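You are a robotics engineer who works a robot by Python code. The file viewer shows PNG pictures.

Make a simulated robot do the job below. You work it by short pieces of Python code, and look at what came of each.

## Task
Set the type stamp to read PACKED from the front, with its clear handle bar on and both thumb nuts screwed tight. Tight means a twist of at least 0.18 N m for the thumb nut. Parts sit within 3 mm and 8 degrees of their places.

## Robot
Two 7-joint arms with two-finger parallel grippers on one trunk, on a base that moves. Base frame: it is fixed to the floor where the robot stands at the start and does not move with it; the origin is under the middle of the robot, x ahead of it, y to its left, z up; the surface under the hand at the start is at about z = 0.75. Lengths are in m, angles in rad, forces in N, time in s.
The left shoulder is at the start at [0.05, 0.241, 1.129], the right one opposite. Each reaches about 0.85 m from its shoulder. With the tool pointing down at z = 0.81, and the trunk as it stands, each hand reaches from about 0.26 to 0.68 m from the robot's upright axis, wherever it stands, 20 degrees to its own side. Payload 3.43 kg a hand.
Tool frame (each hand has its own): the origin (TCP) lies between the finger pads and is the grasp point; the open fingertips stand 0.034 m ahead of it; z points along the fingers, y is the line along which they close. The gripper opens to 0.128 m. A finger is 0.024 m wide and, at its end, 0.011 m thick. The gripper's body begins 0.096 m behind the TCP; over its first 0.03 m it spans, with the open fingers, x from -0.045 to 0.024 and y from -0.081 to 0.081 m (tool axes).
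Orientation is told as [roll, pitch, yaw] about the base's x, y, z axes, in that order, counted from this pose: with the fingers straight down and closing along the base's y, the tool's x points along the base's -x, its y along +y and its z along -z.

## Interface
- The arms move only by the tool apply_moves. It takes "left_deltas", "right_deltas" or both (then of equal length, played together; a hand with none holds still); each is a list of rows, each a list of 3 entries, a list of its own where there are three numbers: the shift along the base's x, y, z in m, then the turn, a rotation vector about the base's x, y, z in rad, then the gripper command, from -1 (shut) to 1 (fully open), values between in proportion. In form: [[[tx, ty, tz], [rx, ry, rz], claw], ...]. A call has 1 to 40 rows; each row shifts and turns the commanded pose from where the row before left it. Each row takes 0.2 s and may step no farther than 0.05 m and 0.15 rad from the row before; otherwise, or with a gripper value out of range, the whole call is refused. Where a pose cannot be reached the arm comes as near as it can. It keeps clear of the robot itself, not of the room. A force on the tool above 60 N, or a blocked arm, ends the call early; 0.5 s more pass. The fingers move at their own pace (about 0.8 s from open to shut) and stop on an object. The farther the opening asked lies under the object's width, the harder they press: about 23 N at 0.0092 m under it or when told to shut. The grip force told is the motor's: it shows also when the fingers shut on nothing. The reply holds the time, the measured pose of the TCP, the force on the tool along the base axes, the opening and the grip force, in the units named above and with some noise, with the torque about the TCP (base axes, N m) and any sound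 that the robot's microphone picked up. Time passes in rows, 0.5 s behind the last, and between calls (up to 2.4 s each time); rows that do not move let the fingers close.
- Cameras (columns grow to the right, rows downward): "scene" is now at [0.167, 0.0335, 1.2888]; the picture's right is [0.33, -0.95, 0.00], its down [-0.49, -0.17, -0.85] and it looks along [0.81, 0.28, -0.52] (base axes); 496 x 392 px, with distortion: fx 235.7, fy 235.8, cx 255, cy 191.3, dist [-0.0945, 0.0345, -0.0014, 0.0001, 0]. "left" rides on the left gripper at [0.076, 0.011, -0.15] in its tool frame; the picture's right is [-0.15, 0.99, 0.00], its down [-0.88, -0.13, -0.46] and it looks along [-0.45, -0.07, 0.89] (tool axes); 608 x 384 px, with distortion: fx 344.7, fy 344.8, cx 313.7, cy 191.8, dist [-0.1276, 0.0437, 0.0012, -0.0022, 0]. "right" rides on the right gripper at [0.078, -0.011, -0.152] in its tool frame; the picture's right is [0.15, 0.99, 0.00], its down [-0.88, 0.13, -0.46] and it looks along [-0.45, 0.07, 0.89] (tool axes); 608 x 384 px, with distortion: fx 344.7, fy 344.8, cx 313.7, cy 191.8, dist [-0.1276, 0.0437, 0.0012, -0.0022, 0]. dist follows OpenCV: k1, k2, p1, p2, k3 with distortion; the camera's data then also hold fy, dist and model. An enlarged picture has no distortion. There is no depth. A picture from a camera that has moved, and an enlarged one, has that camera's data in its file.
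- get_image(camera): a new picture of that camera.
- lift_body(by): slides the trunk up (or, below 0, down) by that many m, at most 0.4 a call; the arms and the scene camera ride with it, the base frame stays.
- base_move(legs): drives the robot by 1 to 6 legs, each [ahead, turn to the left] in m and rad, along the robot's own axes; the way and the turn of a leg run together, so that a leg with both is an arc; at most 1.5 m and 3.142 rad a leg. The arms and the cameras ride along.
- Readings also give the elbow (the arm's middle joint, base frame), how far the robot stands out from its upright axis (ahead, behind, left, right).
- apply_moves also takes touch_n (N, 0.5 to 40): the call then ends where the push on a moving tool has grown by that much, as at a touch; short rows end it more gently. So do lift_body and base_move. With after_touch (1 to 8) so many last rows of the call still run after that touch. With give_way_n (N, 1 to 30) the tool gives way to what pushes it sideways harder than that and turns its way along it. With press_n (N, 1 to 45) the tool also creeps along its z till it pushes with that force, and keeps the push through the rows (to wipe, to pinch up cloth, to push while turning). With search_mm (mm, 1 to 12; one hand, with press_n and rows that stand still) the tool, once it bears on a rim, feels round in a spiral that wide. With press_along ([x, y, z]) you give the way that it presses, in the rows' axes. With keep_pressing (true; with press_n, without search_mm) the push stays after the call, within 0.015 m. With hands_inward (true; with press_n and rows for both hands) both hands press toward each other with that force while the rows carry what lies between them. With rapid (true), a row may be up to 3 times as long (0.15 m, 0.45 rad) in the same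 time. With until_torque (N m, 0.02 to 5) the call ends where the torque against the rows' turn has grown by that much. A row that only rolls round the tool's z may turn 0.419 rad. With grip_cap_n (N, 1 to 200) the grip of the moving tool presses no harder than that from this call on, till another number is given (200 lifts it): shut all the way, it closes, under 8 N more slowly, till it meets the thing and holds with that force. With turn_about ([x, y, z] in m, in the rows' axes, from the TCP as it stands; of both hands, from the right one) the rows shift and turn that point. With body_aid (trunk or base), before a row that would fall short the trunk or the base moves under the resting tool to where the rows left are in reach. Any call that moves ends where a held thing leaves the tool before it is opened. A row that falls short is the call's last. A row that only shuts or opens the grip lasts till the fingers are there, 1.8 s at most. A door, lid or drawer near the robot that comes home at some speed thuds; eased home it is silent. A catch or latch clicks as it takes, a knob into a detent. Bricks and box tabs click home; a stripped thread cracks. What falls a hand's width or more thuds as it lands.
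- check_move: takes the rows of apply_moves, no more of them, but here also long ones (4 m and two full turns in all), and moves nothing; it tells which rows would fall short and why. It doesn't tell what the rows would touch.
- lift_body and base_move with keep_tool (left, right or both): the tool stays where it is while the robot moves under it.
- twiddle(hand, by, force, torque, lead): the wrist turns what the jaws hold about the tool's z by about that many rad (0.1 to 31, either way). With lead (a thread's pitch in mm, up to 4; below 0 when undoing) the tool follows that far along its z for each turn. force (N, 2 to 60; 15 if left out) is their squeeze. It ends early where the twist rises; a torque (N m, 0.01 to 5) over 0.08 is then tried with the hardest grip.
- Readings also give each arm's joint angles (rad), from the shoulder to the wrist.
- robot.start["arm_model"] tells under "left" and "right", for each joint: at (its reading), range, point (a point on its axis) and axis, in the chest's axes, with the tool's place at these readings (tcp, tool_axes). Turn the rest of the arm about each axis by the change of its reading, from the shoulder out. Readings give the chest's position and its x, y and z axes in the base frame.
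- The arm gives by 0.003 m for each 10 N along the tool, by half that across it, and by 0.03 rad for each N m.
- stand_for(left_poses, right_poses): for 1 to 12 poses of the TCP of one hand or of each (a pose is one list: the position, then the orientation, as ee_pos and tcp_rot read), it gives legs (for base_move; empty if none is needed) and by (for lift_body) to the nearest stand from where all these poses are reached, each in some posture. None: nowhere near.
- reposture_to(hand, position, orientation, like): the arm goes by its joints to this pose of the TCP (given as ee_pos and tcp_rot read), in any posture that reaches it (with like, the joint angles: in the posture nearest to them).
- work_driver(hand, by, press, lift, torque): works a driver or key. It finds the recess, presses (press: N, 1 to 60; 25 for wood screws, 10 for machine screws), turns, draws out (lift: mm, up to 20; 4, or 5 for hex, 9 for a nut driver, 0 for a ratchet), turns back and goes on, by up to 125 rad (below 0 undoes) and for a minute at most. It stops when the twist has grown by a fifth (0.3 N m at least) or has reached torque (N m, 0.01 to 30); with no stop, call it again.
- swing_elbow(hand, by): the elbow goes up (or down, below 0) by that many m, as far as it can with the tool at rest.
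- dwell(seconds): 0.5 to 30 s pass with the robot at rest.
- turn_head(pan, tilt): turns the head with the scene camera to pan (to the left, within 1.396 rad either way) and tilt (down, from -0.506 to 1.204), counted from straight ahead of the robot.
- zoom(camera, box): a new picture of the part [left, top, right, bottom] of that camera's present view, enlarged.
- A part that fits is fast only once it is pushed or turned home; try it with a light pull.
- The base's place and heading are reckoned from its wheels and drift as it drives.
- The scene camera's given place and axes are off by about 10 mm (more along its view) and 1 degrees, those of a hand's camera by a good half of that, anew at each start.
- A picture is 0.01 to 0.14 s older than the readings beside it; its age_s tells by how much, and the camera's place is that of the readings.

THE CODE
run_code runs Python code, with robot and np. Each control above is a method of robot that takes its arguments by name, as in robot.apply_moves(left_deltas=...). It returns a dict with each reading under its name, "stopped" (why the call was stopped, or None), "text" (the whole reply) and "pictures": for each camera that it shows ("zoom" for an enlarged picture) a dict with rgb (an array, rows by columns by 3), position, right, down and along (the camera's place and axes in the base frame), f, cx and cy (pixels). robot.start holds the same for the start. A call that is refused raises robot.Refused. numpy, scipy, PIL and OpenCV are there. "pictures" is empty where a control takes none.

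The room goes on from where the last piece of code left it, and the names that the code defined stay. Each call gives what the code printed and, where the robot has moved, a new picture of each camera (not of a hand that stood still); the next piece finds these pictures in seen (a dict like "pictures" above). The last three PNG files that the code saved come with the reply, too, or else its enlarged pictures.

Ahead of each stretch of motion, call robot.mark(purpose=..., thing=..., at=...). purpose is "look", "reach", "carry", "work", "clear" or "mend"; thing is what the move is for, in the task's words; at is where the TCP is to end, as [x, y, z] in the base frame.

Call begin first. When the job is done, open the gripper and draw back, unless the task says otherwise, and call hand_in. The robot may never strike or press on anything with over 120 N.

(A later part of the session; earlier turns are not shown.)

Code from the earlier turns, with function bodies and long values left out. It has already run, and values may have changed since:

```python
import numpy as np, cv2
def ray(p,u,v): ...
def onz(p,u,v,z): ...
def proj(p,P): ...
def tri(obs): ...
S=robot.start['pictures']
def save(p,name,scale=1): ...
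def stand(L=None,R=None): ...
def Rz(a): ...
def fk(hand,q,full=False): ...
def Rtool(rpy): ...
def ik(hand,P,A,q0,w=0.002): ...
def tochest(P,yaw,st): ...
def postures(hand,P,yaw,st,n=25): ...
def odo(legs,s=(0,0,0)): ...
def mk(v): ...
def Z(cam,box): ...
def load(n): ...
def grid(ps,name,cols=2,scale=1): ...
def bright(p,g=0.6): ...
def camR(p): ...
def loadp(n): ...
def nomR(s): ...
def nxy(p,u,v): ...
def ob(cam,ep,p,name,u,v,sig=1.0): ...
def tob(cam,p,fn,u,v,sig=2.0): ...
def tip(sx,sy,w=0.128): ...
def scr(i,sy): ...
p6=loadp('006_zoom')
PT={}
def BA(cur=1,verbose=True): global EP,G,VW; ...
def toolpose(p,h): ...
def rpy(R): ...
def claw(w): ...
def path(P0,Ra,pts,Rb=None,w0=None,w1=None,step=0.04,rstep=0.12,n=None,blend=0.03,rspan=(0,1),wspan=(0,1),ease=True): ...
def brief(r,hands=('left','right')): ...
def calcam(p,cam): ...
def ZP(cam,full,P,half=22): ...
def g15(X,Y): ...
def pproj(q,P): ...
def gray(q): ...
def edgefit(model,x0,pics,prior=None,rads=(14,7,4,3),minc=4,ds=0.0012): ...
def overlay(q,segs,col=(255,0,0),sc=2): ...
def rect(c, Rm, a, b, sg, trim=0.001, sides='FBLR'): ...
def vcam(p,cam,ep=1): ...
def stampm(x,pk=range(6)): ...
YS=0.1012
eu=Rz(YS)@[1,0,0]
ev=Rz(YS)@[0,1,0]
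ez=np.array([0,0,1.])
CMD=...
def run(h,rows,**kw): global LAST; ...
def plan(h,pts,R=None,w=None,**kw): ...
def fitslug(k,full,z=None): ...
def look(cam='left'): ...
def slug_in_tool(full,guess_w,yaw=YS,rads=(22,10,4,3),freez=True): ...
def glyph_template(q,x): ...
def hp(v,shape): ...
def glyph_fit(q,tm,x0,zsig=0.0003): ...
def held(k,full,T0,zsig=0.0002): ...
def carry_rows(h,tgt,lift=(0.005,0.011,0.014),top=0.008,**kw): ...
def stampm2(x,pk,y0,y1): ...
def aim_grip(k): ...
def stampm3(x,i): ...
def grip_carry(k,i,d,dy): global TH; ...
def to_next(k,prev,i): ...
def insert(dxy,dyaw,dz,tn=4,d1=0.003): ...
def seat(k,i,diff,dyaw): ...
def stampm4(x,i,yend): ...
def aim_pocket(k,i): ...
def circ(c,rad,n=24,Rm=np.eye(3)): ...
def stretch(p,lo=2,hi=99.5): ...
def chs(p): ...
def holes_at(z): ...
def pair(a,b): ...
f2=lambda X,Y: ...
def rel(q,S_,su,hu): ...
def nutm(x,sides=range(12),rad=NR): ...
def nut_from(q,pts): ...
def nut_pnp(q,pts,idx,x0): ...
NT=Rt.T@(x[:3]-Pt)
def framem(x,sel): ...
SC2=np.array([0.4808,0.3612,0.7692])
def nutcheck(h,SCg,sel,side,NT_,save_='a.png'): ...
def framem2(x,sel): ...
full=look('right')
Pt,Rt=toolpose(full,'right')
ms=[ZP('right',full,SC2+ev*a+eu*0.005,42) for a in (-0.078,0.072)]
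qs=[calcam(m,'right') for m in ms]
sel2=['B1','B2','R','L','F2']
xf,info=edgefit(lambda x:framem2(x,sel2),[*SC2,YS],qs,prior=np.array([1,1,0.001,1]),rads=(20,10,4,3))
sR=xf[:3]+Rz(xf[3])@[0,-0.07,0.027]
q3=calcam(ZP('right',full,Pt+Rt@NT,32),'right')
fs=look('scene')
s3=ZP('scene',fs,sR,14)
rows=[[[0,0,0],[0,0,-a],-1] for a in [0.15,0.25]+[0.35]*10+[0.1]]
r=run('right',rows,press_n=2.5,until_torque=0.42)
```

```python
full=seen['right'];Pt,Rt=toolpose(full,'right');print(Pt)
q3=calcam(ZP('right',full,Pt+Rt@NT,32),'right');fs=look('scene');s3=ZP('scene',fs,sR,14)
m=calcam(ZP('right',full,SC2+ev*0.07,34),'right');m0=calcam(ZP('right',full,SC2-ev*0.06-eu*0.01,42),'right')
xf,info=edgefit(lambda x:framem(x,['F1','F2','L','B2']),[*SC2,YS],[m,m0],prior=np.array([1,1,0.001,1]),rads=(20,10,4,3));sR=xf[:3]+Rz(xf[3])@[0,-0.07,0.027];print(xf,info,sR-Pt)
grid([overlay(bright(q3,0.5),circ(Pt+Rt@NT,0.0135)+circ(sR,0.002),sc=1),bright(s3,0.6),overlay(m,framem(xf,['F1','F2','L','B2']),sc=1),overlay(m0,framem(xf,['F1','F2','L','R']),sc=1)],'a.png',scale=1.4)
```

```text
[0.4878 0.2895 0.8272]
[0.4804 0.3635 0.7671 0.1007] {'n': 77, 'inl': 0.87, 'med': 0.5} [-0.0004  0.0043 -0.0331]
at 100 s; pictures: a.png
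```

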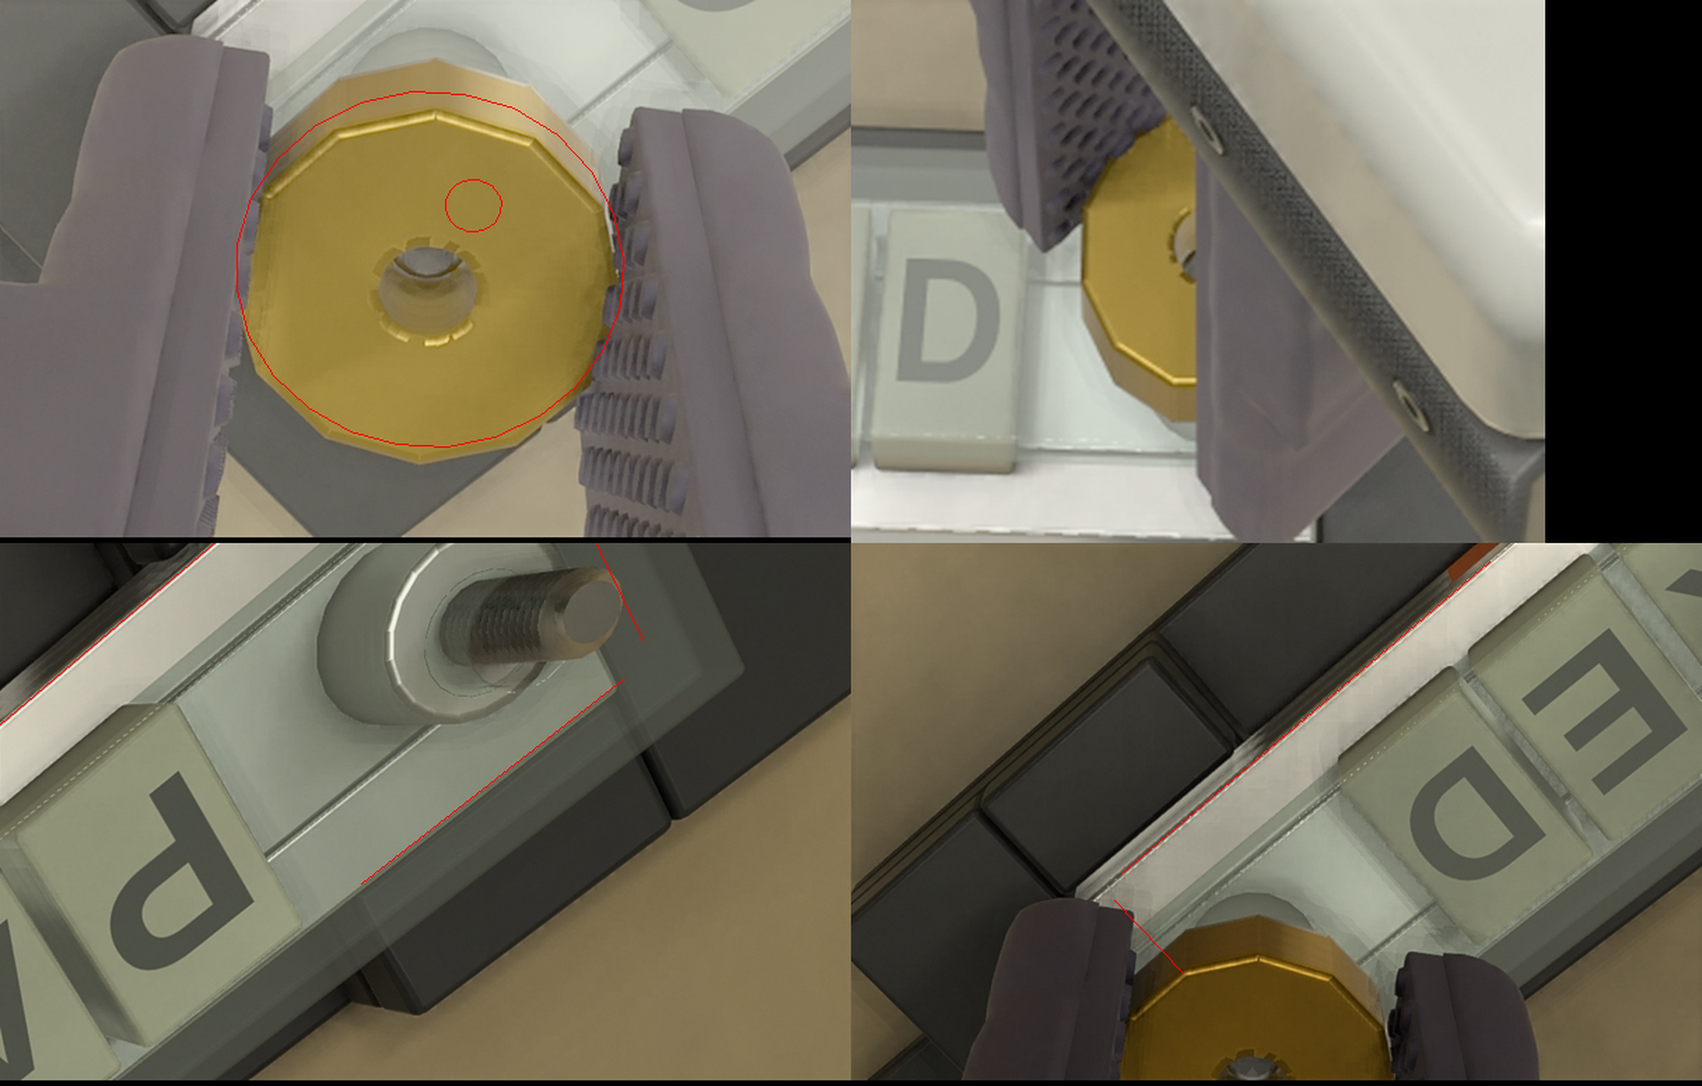

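```python
robot.mark(purpose='work',thing='first thumb nut',at=[0.487,0.29,0.823])
r=robot.twiddle(hand='right',by=31,torque=0.26,lead=1.0);LAST=r;brief(r,['right'])
```

```text
t 165.9 stopped None
right [0.4874, 0.2889, 0.8245] [0.001, -0.01, -0.594] F [-0.6, -0.7, 0.6] T [0.01, 0.02, 0.0] w 0.0382 g 0.1 q [0.845, 0.38, -1.145, 2.173, 1.033, -2.011, 2.546]
['fingers rolled: 18.675', 'strokes: 7'] chest [0.1797, 0.2203, 1.1321]
at 166 s; pictures: scene, right
```

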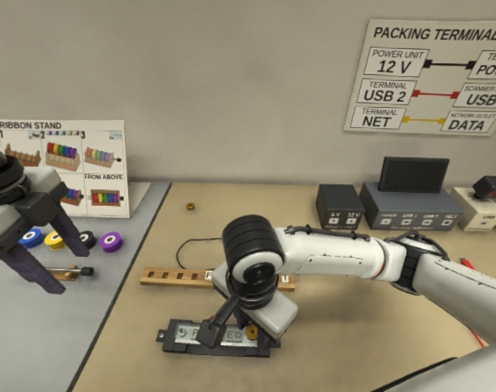

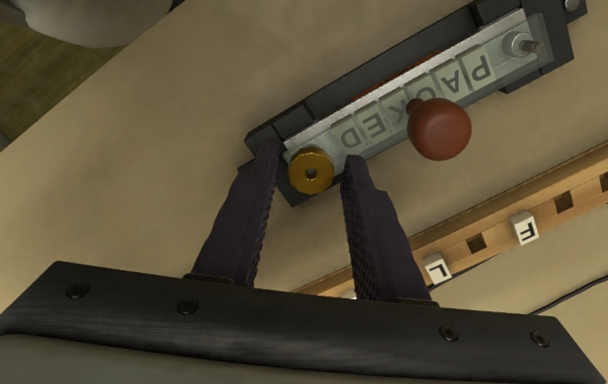

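```python
print(r['text'])
full=seen['right'];Pt,Rt=toolpose(full,'right');print(Pt,rpy(Rt))
q3=calcam(ZP('right',full,Pt+Rt@NT,36),'right');fs=look('scene');s3=ZP('scene',fs,sR,14)
m=calcam(ZP('right',full,SC2+ev*0.07,34),'right');m0=calcam(ZP('right',full,SC2-ev*0.06-eu*0.005,42),'right')
xf,info=edgefit(lambda x:framem(x,['F1','F2','L','R','B2']),[0.48,0.36,0.7697,YS],[m,m0],prior=np.array([1,1,0.001,1]),rads=(20,10,4,3));sR=xf[:3]+Rz(xf[3])@[0,-0.07,0.027];print(xf,info,sR-Pt)
grid([bright(q3,0.5),bright(s3,0.6),overlay(m,framem(xf,['F1','F2','L','B2']),sc=1),overlay(m0,framem(xf,['F1','F2','L','R']),sc=1)],'a.png',scale=1.5)
```

```text
time: 165.9
left_ee_pos: [0.4912, 0.6088, 0.9564]
left_tcp_rot: [0.003, 0.002, -1.478]
left_wrist_force: [0.1, -0.1, 0.2]
left_mean force: [0.18, -0.3, 0.09]
left_ft_torque: [0.01, 0.04, -0.01]
left_width: 0.0597
left_gripper_force: 0.0
left_joint angles: [1.855, 0.855, -1.74, 1.855, 1.758, -1.562, -0.925]
left_elbow: [0.2265, 0.7487, 1.1918]
right_ee_pos: [0.4874, 0.2889, 0.8245]
right_tcp_rot: [0.001, -0.01, -0.594]
right_wrist_force: [-0.6, -0.7, 0.6]
right_mean force: [-0.06, 0.19, 0.03]
right_ft_torque: [0.01, 0.02, 0.0]
right_width: 0.0382
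right_gripper_force: 0.1
right_joint angles: [0.845, 0.38, -1.145, 2.173, 1.033, -2.011, 2.546]
right_elbow: [0.5715, 0.0279, 0.9442]
trunk travel left (down, up): [-0.304, 0.097]
robot x, y, heading: [0.1787, 0.22, 0.428]
stands out: [0.513, 0.28, 0.528, 0.404]
chest position: [0.1797, 0.2203, 1.1321]
chest axes: [[0.9088, 0.4172, 0.0], [-0.4172, 0.9088, 0.0], [0.0, 0.0, 1.0]]
head pan, tilt: [-0.298, 0.679]
fingers rolled: 18.675
strokes: 7
[0.4875 0.2876 0.8248] [ 0.0004 -0.0108 -0.5949]
[0.4799 0.3575 0.7704 0.0958] {'n': 108, 'inl': 0.99, 'med': 0.14} [-0.0008  0.0002 -0.0274]
at 166 s; pictures: a.png
```

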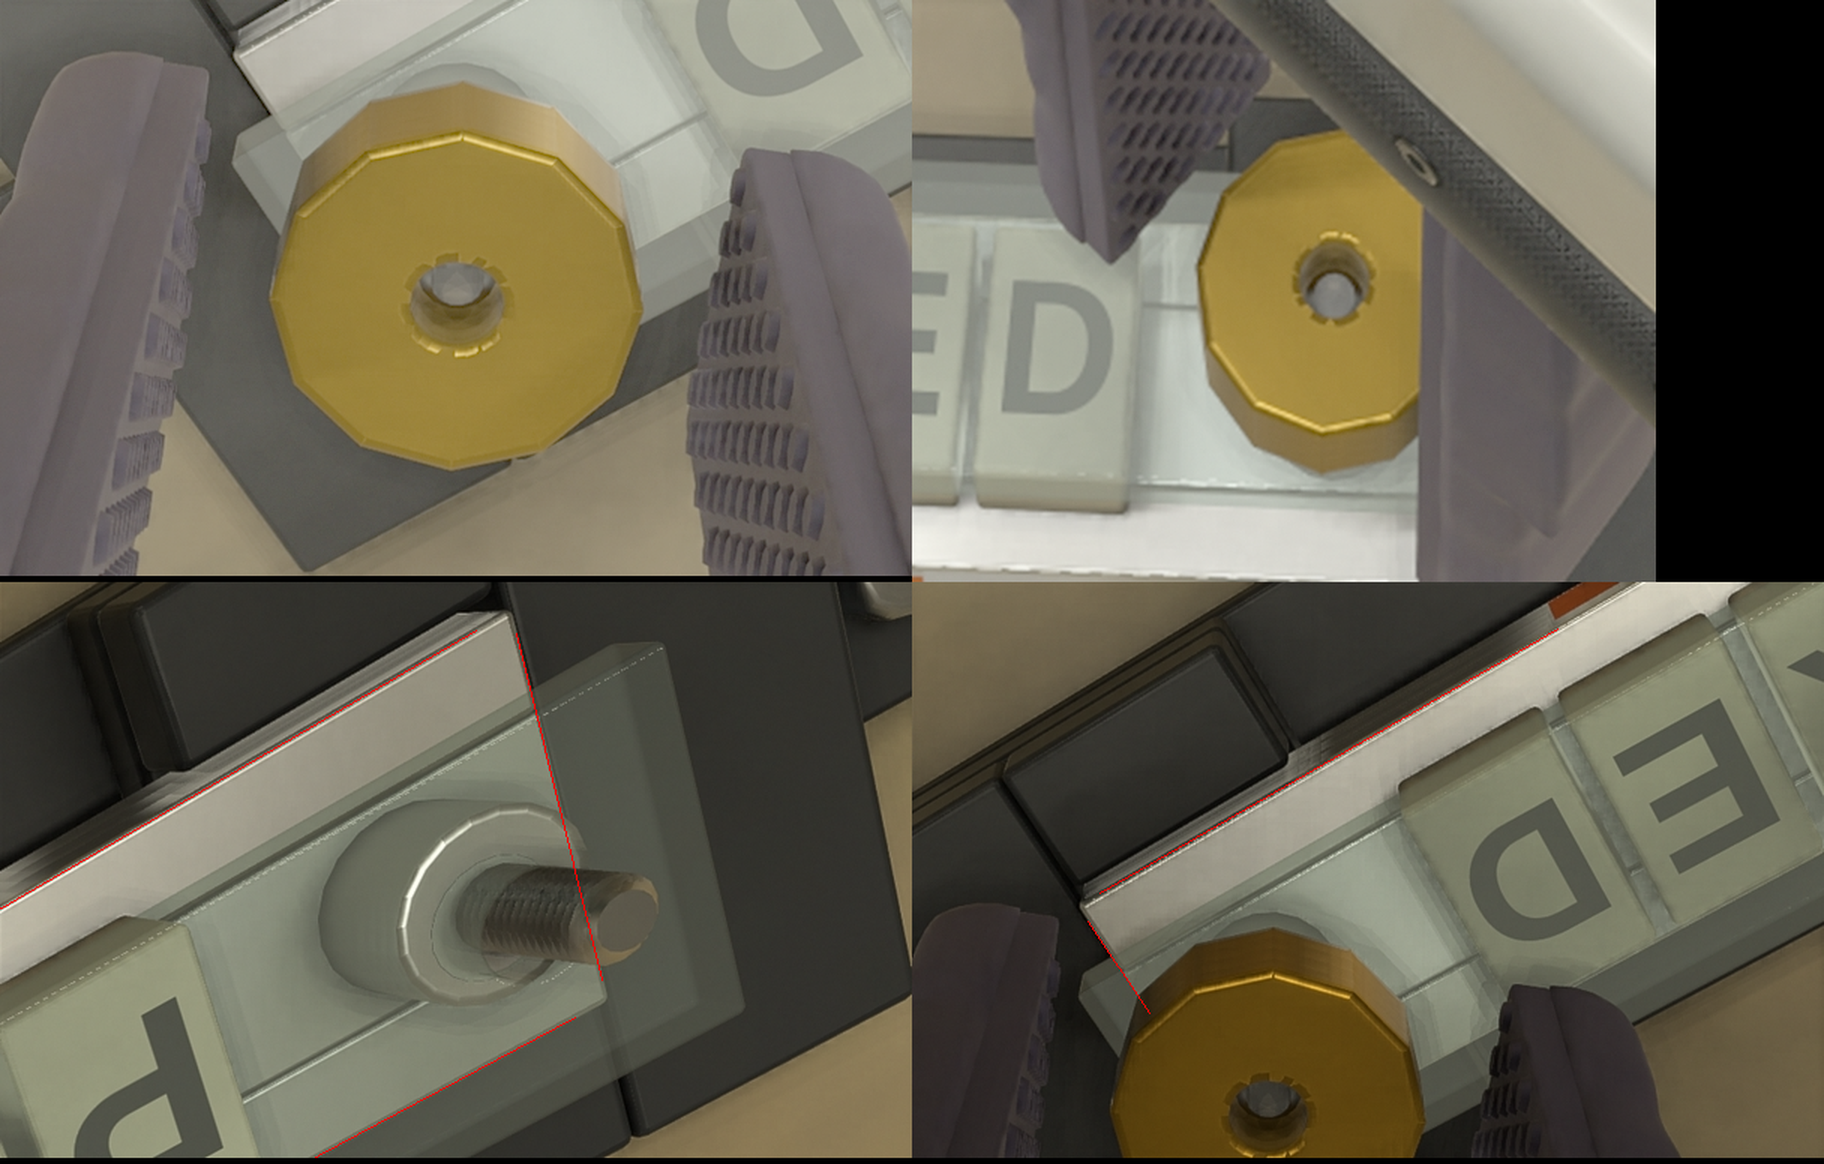

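```python
pts=[g15(*t) for t in [(464,132),(556,161),(621,222),(643,312),(614,392),(543,451),(453,469),(362,440),(294,380),(270,298),(295,213),(369,153)]]
cn,ph=nut_from(q3,pts);print('nut by size',cn,Rt.T@(cn-Pt),'over frame',cn[2]-xf[2],'stud',sR)
c2=np.mean([onz(q3,*p,cn[2]) for p in pts],0);uc=pproj(q3,c2)[0]
# nut top on the stud's axis
zz=np.linspace(0.795,0.808,131);e=[np.linalg.norm(pproj(q3,[sR[0],sR[1],z])[0]-uc) for z in zz];print('nut top on axis',zz[np.argmin(e)]-xf[2],min(e))
for dz in [0.003,0.004,0.005]: print(dz,(pproj(q3,cn-[0,0,dz])[0]+0.5)*1.5)
for dz in [0.010,0.011,0.012]: print(dz,(pproj(q3,onz(q3,*pts[0],cn[2])-[0,0,dz])[0]+0.5)*1.5)
print('stud L top',(pproj(m,xf[:3]+Rz(xf[3])@[0,0.07,0.027])[0]+0.5)*1.5+[0,582],'collar',(pproj(m,xf[:3]+Rz(xf[3])@[0,0.07,0.011])[0]+0.5)*1.5+[0,582])
```

```text
nut by size [0.4875 0.2878 0.7998] [0.0003 0.0002 0.0249] over frame 0.02941709198699627 stud [0.4866 0.2879 0.7974]
nut top on axis 0.03129843614168315 3.026073108066306
0.003 [457.7778 287.965 ]
0.004 [457.8549 282.372 ]
0.005 [457.9313 276.8277]
0.01 [464.979   83.1449]
0.011 [465.0246  78.4467]
0.012 [465.0698  73.7894]
stud L top [627.3461 918.7003] collar [492.9711 904.7387]
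at 166 s; pictures: none, as the robot has not moved
```

```python
def roll_rows(a,c,dz=0.0,fast=0.40):
    s=np.sign(a);a=abs(a);first=0.14;last=0.14;n=int(np.ceil((a-first-last)/fast));mid=(a-first-last)/n
    return [[[0,0,dz],[0,0,s*first],c]]+[[[0,0,0],[0,0,s*mid],c]]*n+[[[0,0,0],[0,0,s*last],c]]
OPEN=claw(0.036);SHUT=claw(0.0205)
def stroke(h,back,fwd,dz=-0.00075,ut=0.12,fast=0.40):
    rows=roll_rows(back,OPEN,dz)+[[[0,0,0],[0,0,0],SHUT]]
    r=run(h,rows);brief(r,[h]);assert r['stopped'] is None
    r=run(h,roll_rows(-fwd,SHUT,fast=fast),until_torque=ut);brief(r,[h])
    return r
print(robot.check_move(right_deltas=roll_rows(5.0,OPEN))['text'])
r=stroke('right',5.0,4.712,dz=-0.0003)
```

```text
every row is in reach
t 169.8 stopped None
right [0.4869, 0.2885, 0.8239] [-0.001, -0.005, -1.871] F [-0.3, -0.4, 0.6] T [0.03, 0.01, 0.02] w 0.0264 g 13.3 q [1.461, 0.468, -1.73, 2.171, 1.375, -1.457, -2.258]
["right joints allow a turn about the tool's z of: [5.411, -0.698]"] chest [0.1797, 0.2203, 1.1324]
t 172.4 stopped stopped in row 11 (right hand): the torque grew by the amount asked; the commanded pose is now the measured one
right [0.4867, 0.2887, 0.8239] [-0.002, -0.013, 1.141] F [0.3, 0.2, 0.0] T [0.09, -0.02, 0.02] w 0.0244 g 10.1 q [1.203, 0.482, -1.485, 2.185, 1.243, -1.679, 0.958]
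["right joints allow a turn about the tool's z of: [2.094, -4.014]", 'stopped in row 11 (right hand): the torque grew by the amount asked; the commanded pose is now the measured one'] chest [0.1797, 0.2203, 1.1321]
at 172 s; pictures: scene, right
```

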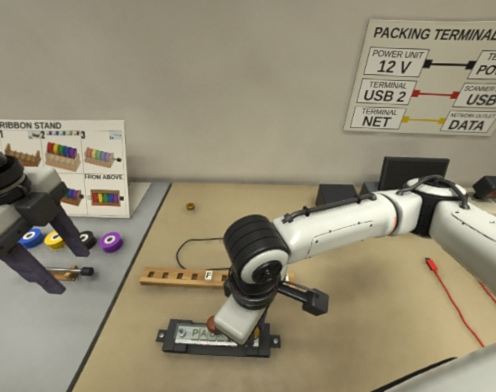

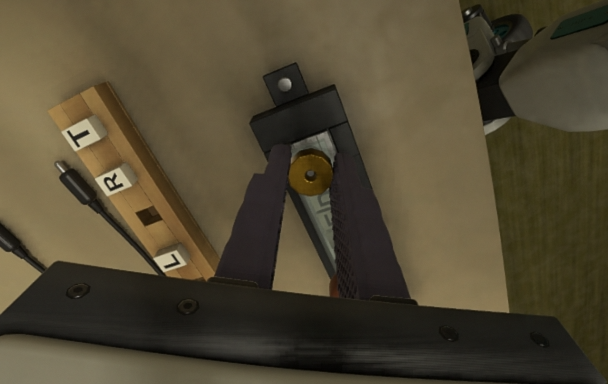

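```python
full=seen['right'];Pt,Rt=toolpose(full,'right');print(Pt,rpy(Rt))
q3=calcam(ZP('right',full,Pt+Rt@NT,36),'right');fs=look('scene');s3=ZP('scene',fs,sR,14);fl=look('left')
grid([bright(q3,0.5),bright(s3,0.6),Z('left',[280,225,350,290])],'a.png',scale=1.5)
```

```text
[0.4886 0.2892 0.823 ] [-0.0008 -0.0114  1.1408]
at 172 s; pictures: a.png
```

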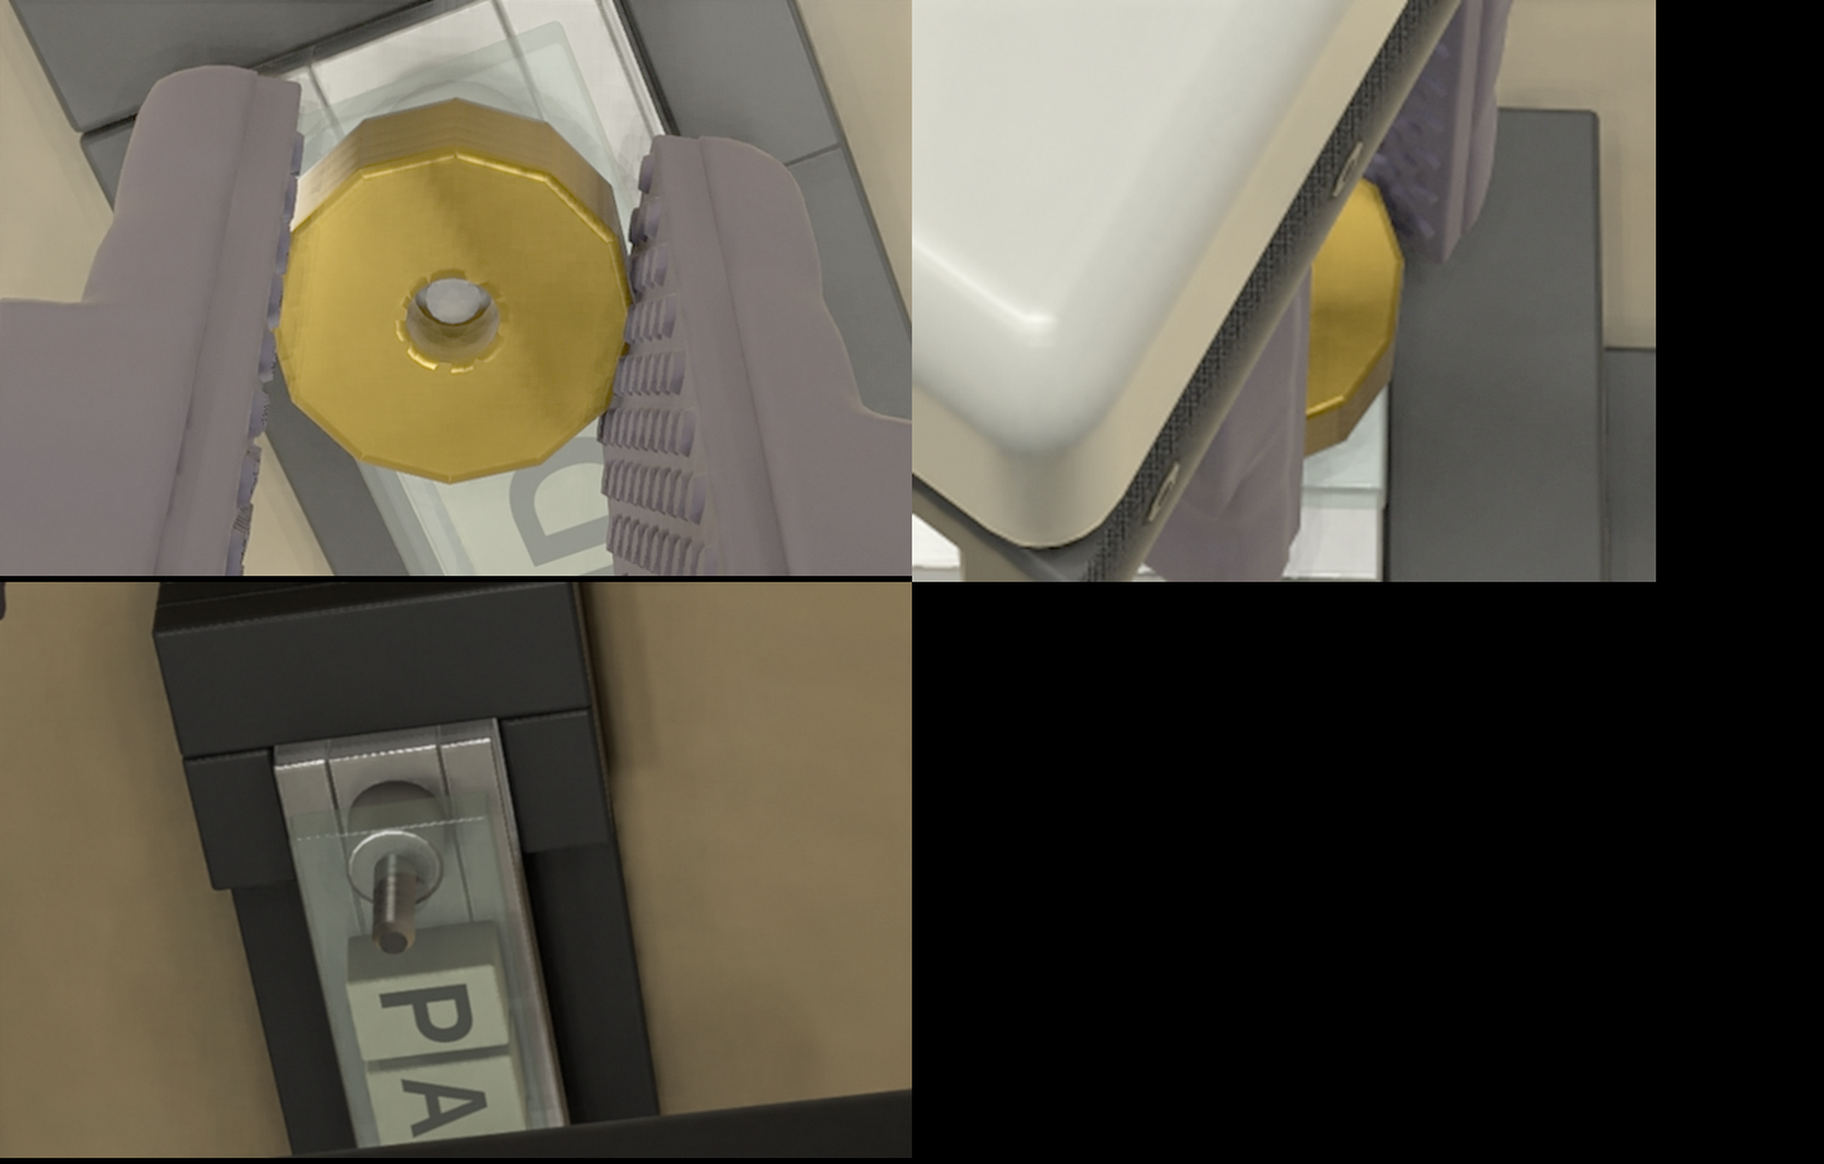

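```python
def level_row(h,c,extra=(0,0,0)):
    r=LAST;Ra=Rtool(r[h+'_tcp_rot']);Pc,Rc=toolpose(look(h),h);z=(Ra[:,2]+Rc[:,2]);z/=np.linalg.norm(z)
    rv=np.cross(z,-ez);sh=0.03*(z+ez)+np.array(extra,float);print('level',rv,sh)
    return [sh.tolist(),rv.tolist(),c]
row=level_row('right',SHUT,(0,0,-0.0002))
r=run('right',[row]+roll_rows(-1.40,SHUT),until_torque=0.2);brief(r,['right'])
```

```text
level [-0.0105  0.0064  0.    ] [ 0.0002  0.0003 -0.0002]
t 174.0 stopped None
right [0.4872, 0.2894, 0.824] [0.002, 0.001, -0.261] F [-1.0, 1.9, 0.0] T [0.01, 0.02, 0.06] w 0.0262 g 13.1 q [1.11, 0.466, -1.401, 2.175, 1.203, -1.758, 2.33]
["right joints allow a turn about the tool's z of: [0.698, -5.411]"] chest [0.1813, 0.221, 1.1333]
at 174 s; pictures: scene, right
```

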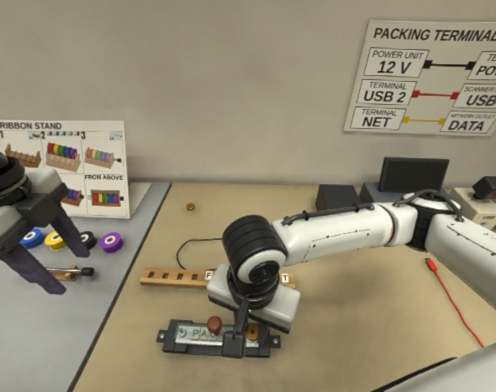

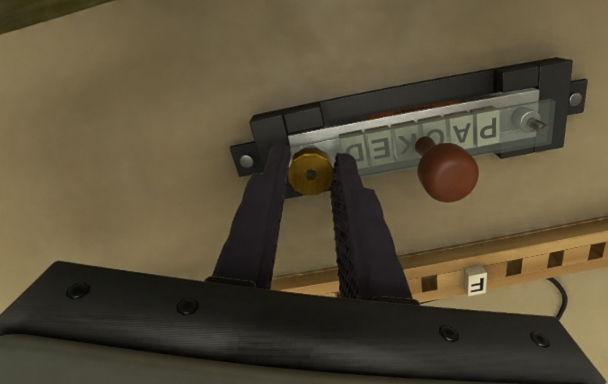

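```python
full=seen['right'];Pt,Rt=toolpose(full,'right');print(Pt,rpy(Rt))
q3=calcam(ZP('right',full,Pt+Rt@NT,36),'right');fs=look('scene');s3=ZP('scene',fs,sR,14);fl=look('left')
grid([bright(q3,0.5),bright(s3,0.6),Z('left',[280,225,350,290]),bright(p6,0.7)],'a.png',scale=1.5)
```

```text
[0.487  0.2896 0.8232] [ 0.0013  0.0014 -0.2621]
at 174 s; pictures: a.png
```

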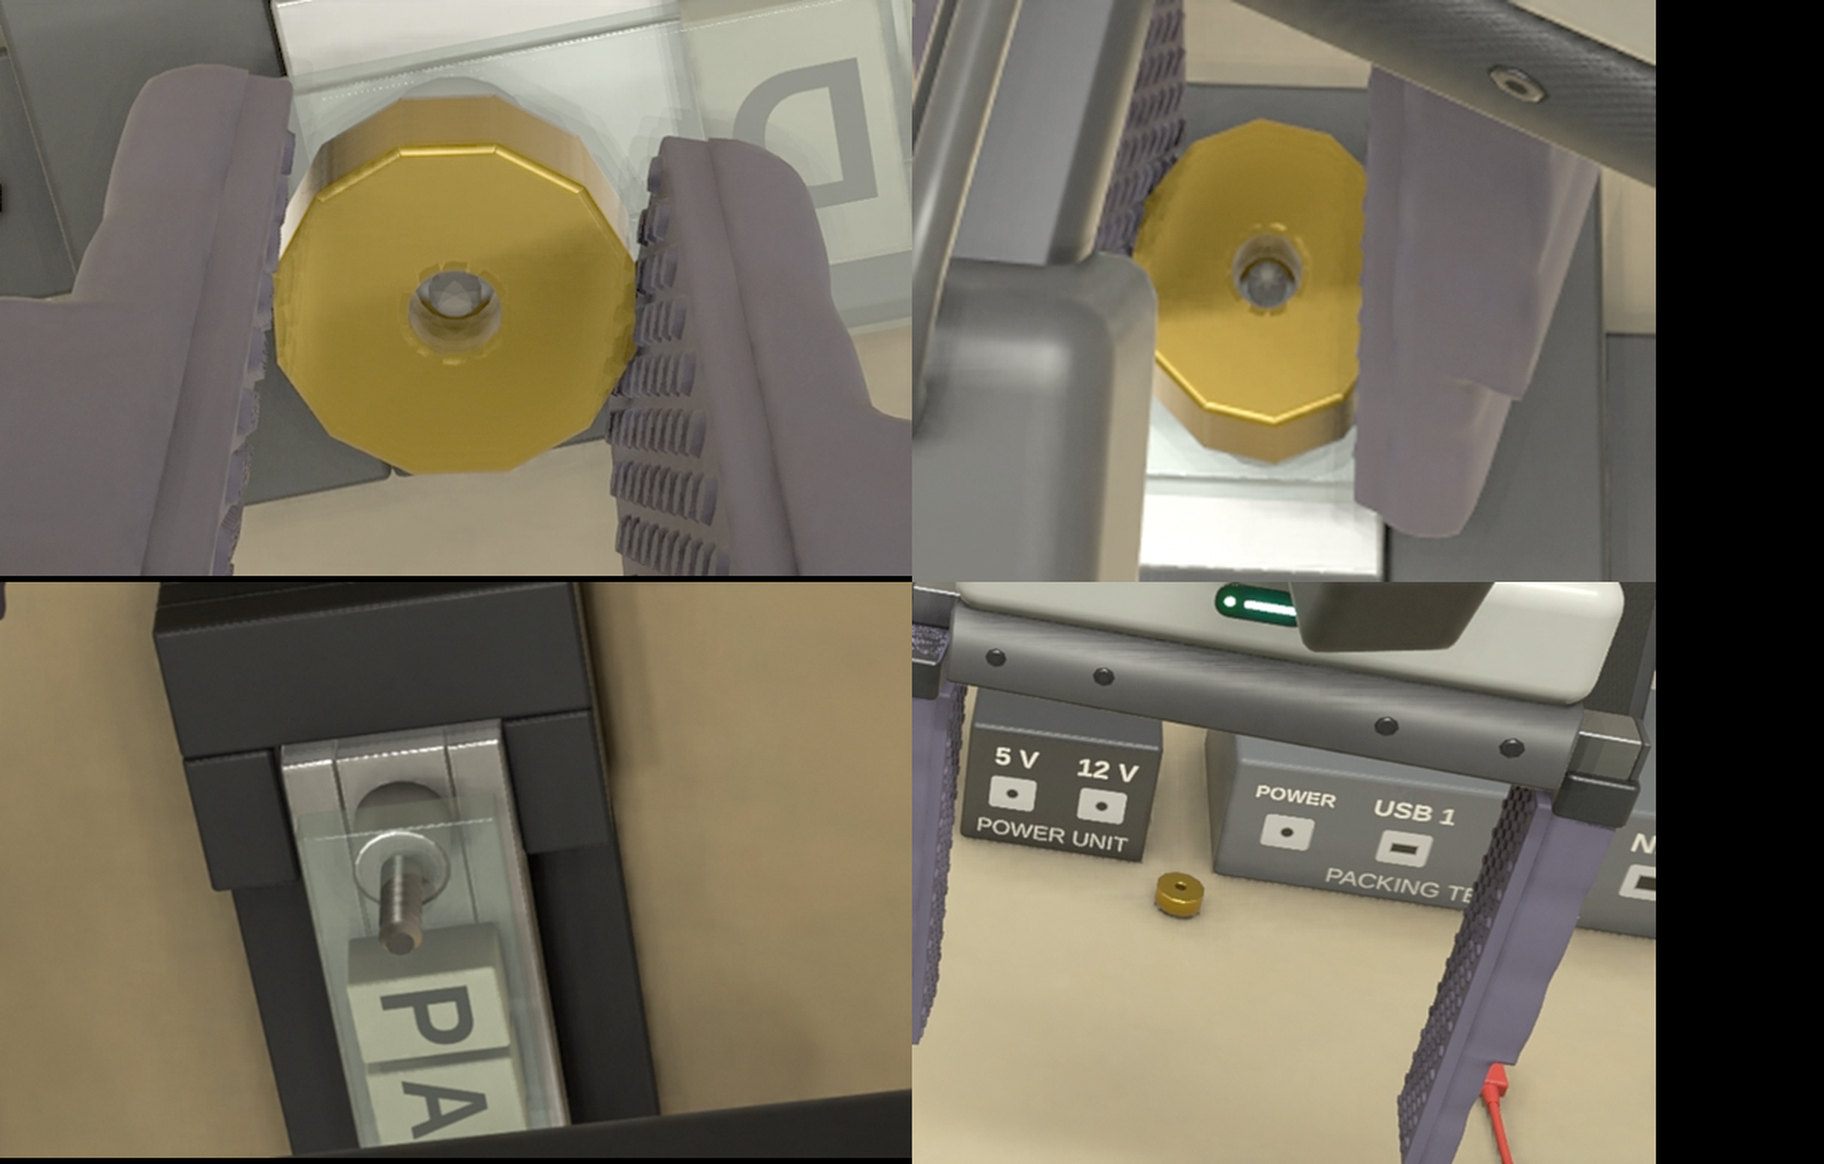

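```python
r=run('right',[[[0,0,0],[0,0,0],-1]]);brief(r,['right'])
t0=np.mean([robot.get_image(camera='scene').get('right_ft_torque',r['right_ft_torque'])[2] for _ in range(1)]);print(t0)
r=run('right',[[[0,0,0],[0,0,-0.05],-1]]*11,until_torque=float(0.27-max(t0,0)));brief(r,['right'])
```

```text
t 174.5 stopped None
right [0.4872, 0.2894, 0.824] [0.002, 0.001, -0.262] F [0.4, 0.2, 0.5] T [0.03, -0.01, -0.07] w 0.0255 g 21.9 q [1.11, 0.464, -1.4, 2.173, 1.203, -1.759, 2.332]
["right joints allow a turn about the tool's z of: [0.698, -5.411]"] chest [0.1812, 0.2209, 1.1333]
-0.07
t 176.2 stopped stopped in row 7 (right hand): the torque grew by the amount asked; the commanded pose is now the measured one
right [0.488, 0.2901, 0.823] [0.005, 0.0, -0.507] F [1.8, 0.4, 0.3] T [0.06, -0.01, -0.16] w 0.0244 g 19.8 q [1.077, 0.461, -1.368, 2.175, 1.183, -1.787, 2.562]
["right joints allow a turn about the tool's z of: [0.524, -5.585]", 'stopped in row 7 (right hand): the torque grew by the amount asked; the commanded pose is now the measured one'] chest [0.1814, 0.2209, 1.1333]
at 176 s; pictures: scene, right
```

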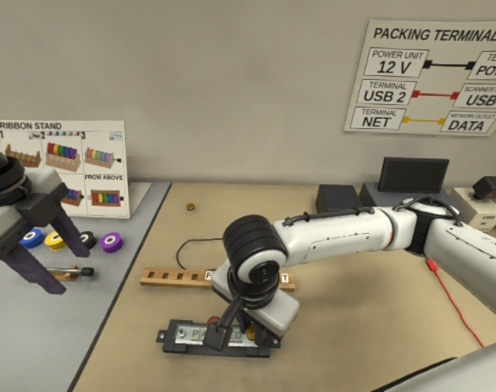

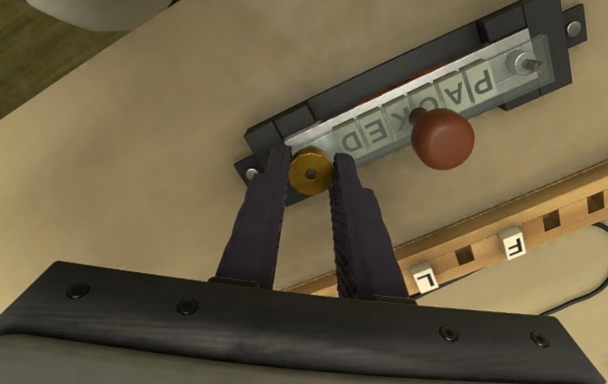

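```python
for i in range(7):
    r=run('right',[[[0,0,0],[0,0,-0.06 if i==0 else -0.04],-1]]);t=r['right_ft_torque'][2]
    print(i,r['right_tcp_rot'],r['right_ft_torque'],r['right_wrist_force'],r['right_width'],r['right_gripper_force'],r['stopped'],[l for l in r['text'].split('\n') if 'sound' in l or 'hear' in l])
    if t>=0.25: break
```

```text
0 [0.004, -0.001, -0.551] [-0.02, 0.03, 0.33] [1.0, 0.7, -0.3] 0.0247 19.6 None []
at 177 s; pictures: scene
```

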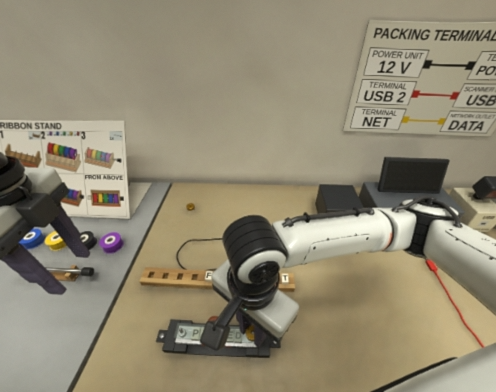

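```python
print([l for l in r['text'].split('\n') if not l.startswith(('left','right_'))])
CMD['right'][0]=np.array(r['right_ee_pos']);CMD['right'][1]=Rtool(r['right_tcp_rot'])
tgt=np.array([0.62,0.07,0.99]);P0=CMD['right'][0].copy()
robot.mark(purpose='clear',thing='first thumb nut',at=tgt.tolist())
r=run('right',[[[0,0,0],[0,0,0],claw(0.04)]])
rows=plan('right',[P0+[0,0,0.09],tgt],Rtool([0,0,0.3]),w=0.06,wspan=(0.35,1),rspan=(0.15,1),step=0.045,blend=0.045)
print(robot.check_move(right_deltas=rows)['text'])
r=run('right',rows);brief(r,['right'])
fs=look('scene');sa=ZP('scene',fs,sR,16);sb=Z('scene',[155,305,285,365]);sc_=ZP('scene',fs,PT['nut1'],8)
grid([sa,sb,bright(sc_,0.7)],'a.png',cols=3,scale=1.2)
```

```text
['time: 176.8', "right joints allow a turn about the tool's z of: [0.524, -5.76]", 'trunk travel left (down, up): [-0.305, 0.096]', 'robot x, y, heading: [0.1787, 0.22, 0.428]', 'stands out: [0.513, 0.28, 0.528, 0.421]', 'chest position: [0.1813, 0.2209, 1.1332]', 'chest axes: [[0.9088, 0.4172, 0.0], [-0.4172, 0.9088, 0.0], [0.0, 0.0, 1.0]]', 'head pan, tilt: [-0.298, 0.679]']
every row is in reach
t 180.4 stopped None
right [0.6204, 0.0693, 0.9926] [-0.002, 0.004, 0.291] F [0.1, -0.5, -0.9] T [-0.01, -0.02, -0.01] w 0.0603 g 0.1 q [1.438, 1.304, -1.084, 2.201, 1.763, -1.883, 1.058]
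["right joints allow a turn about the tool's z of: [1.92, -4.014]"] chest [0.1797, 0.2215, 1.1359]
at 180 s; pictures: scene, right, a.png
```

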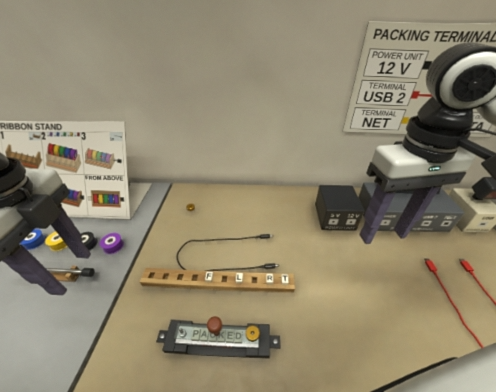

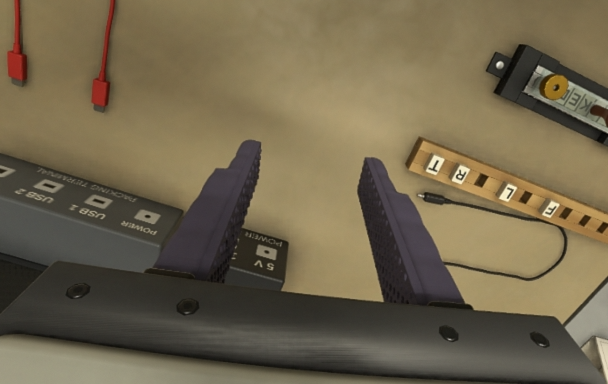

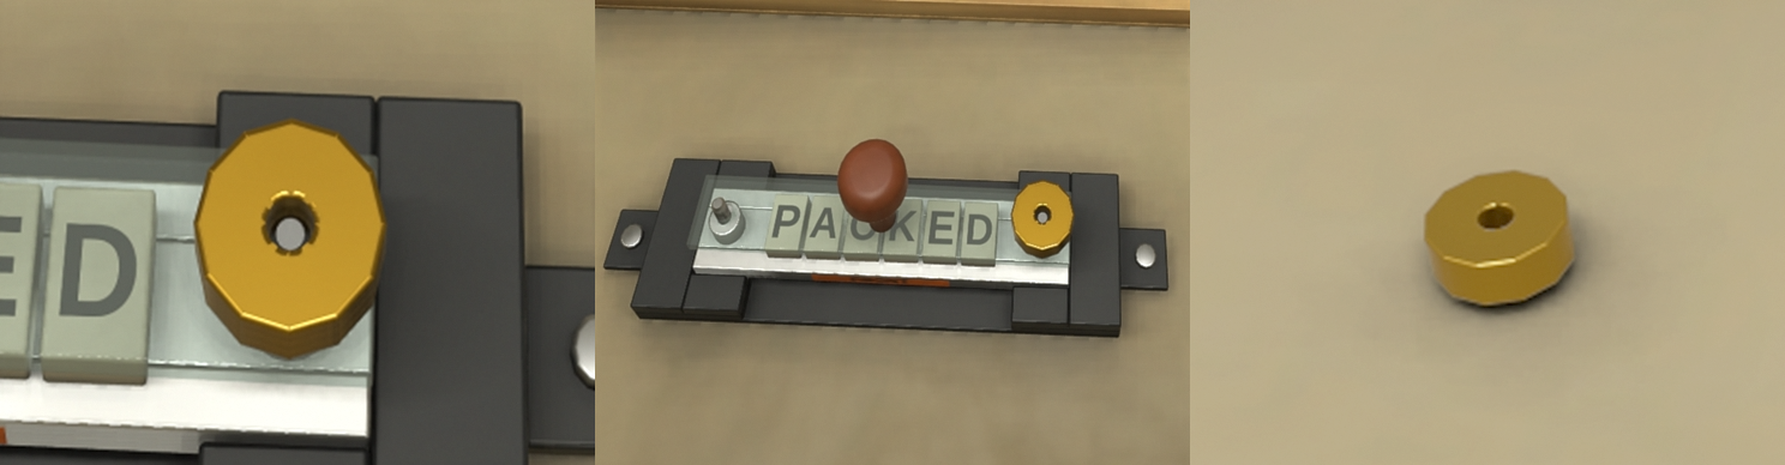

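```python
print('grey thing at floor',onz(S['right'],103,42,0),onz(S['right'],97,2,0))
print('right elbow',r['right_elbow'],r['stands out'])
qn=calcam(sc_,'scene');N1=onz(qn,(1495-1190)/1.2,214/1.2,0.7625);print(N1,PT['nut1'])
fs_=calcam(fs,'scene');print('poster',onz(fs_,129,219,0.75),onz(fs_,5,213,0.75))
for h in [-0.15,-0.2,-0.25]:
    print(h,ik('left',*tochest([0.856,0.547,0.79],0.0,[0.18,0.221,h,1.135]),[1.4,0.3,-1.6,0.8,1.5,-1.4,0]))
for h in [0.1,0.2,0.3,0.43]:
    print(h,ik('left',*tochest([0.473,0.43,0.826],1.1,[0.18,0.221,h,1.135]),[1.6,0.3,-1.8,2.0,1.5,-1.3,2.3]))
```

```text
grey thing at floor [ 0.5104 -0.671   0.    ] [ 0.3904 -0.6798  0.    ]
right elbow [0.5393, -0.2065, 1.1352] [0.513, 0.28, 0.528, 0.602]
[0.8519 0.545  0.7625] [0.8555 0.5476 0.7533]
poster [0.7764 0.7265 0.75  ] [0.7366 1.1634 0.75  ]
-0.15 (array([ 1.3216,  0.4644, -1.2229,  0.3443,  1.2763, -1.4391,  0.0104]), np.float64(8.797229732705416e-05), np.float64(0.30939057707124373))
-0.2 (array([ 1.3045,  0.6304, -1.3265,  0.5558,  1.3854, -1.4335,  0.112 ]), np.float64(1.3961837774678397e-05), np.float64(0.5209369758369303))
-0.25 (array([ 1.2892,  0.7576, -1.3593,  0.6895,  1.4288, -1.424 ,  0.1707]), np.float64(6.2498183388120176e-06), np.float64(0.5830948395032935))
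0.1 (array([ 1.3783,  0.9017, -1.6556,  2.3238,  1.3218, -1.482 ,  2.4384]), np.float64(2.5653767962404813e-05), np.float64(0.18944429073804558))
0.2 (array([ 1.4339,  0.7655, -1.6985,  2.2354,  1.3547, -1.458 ,  2.3884]), np.float64(1.8733136009362828e-05), np.float64(0.2778737733665966))
0.3 (array([ 1.473 ,  0.6338, -1.7274,  2.1452,  1.3867, -1.4348,  2.3302]), np.float64(1.3619396433145317e-05), np.float64(0.368041865172855))
0.43 (array([ 1.5055,  0.4688, -1.7494,  2.026 ,  1.4255, -1.4104,  2.2442]), np.float64(9.17914581020401e-06), np.float64(0.48722696956946665))
at 180 s; pictures: none, as the robot has not moved
```

```python
robot.mark(purpose='reach',thing='second thumb nut',at=[0.664,0.337,0.957])
r=robot.base_move(legs=[[0.0,-0.66]]);LAST=r;brief(r);print(r['robot x, y, heading'],r['chest axes'])
```

```text
t 182.8 stopped None
left [0.664, 0.3377, 0.9572] [0.003, 0.002, -2.137] F [-0.5, 0.0, -0.5] T [0.03, -0.01, 0.0] w 0.0597 g 0.1 q [1.848, 0.855, -1.744, 1.859, 1.751, -1.555, -0.923]
right [0.4354, -0.1677, 0.9912] [-0.002, 0.004, -0.369] F [0.0, 1.2, -0.8] T [0.01, 0.01, 0.0] w 0.0603 g 0.0 q [1.436, 1.304, -1.086, 2.201, 1.759, -1.883, 1.059]
[] chest [0.1798, 0.2214, 1.1359]
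[0.181, 0.2217, -0.228] [[0.9742, -0.2258, 0.0], [0.2258, 0.9742, 0.0001], [0.0, -0.0001, 1.0]]
at 183 s; pictures: scene, right, left
```

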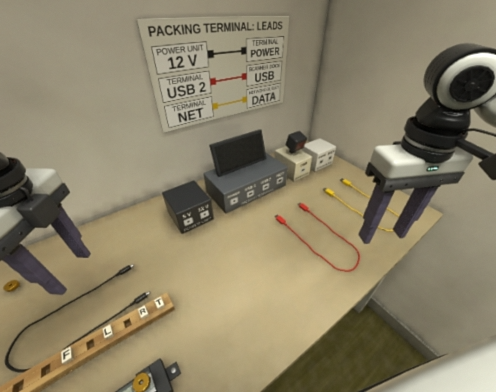

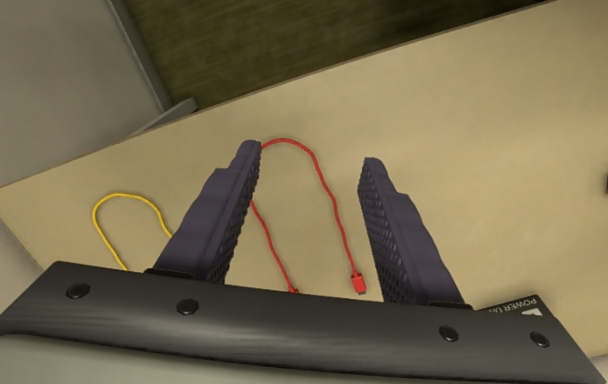

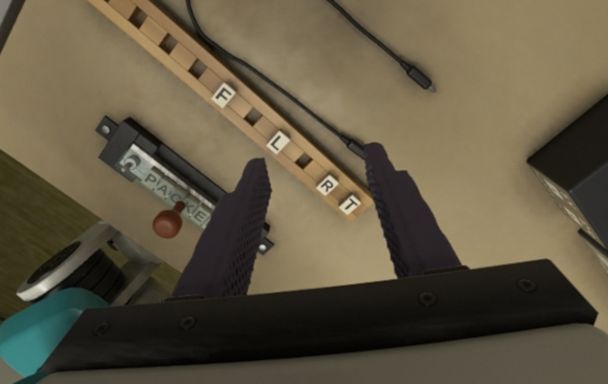

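```python
CMD['left'][0]=np.array(r['left_ee_pos']);CMD['left'][1]=Rtool([0,0,-2.137]);CMD['left'][2]=0.06
print('check',onz(calcam(seen['left'],'left'),224,94,0.7785),PT['F'])
tgt=np.array([0.852,0.546,0.832])
rows=plan('left',[tgt+[-0.01,-0.01,0.075],tgt],Rtool([0,0,0.0]),w=0.046,wspan=(0,0.6),rspan=(0,0.9),step=0.045,rstep=0.145,blend=0.05)
print(len(rows),robot.check_move(left_deltas=rows)['text'])
robot.mark(purpose='reach',thing='second thumb nut',at=tgt.tolist())
r=run('left',rows);brief(r,['left'])
full=look('left');Pt,Rt=toolpose(full,'left');print(Pt,rpy(Rt))
n1=ZP('left',full,[0.853,0.546,0.762],32);save(bright(n1,0.7),'a.png',1.5)
```

```text
check [0.607  0.4121 0.7785] [0.6061 0.4108 0.7764]
22 every row is in reach
t 187.7 stopped None
left [0.8514, 0.5478, 0.8326] [0.004, 0.002, -0.004] F [-0.4, 0.4, -0.6] T [-0.04, -0.02, 0.01] w 0.0459 g 0.0 q [1.56, 0.773, -1.84, 0.777, 1.761, -1.377, 0.209]
["left joints allow a turn about the tool's z of: [3.142, -2.793]"] chest [0.1812, 0.2216, 1.1321]
[0.8506 0.5478 0.8309] [ 0.0035  0.0038 -0.0026]
at 188 s; pictures: scene, left, a.png
```

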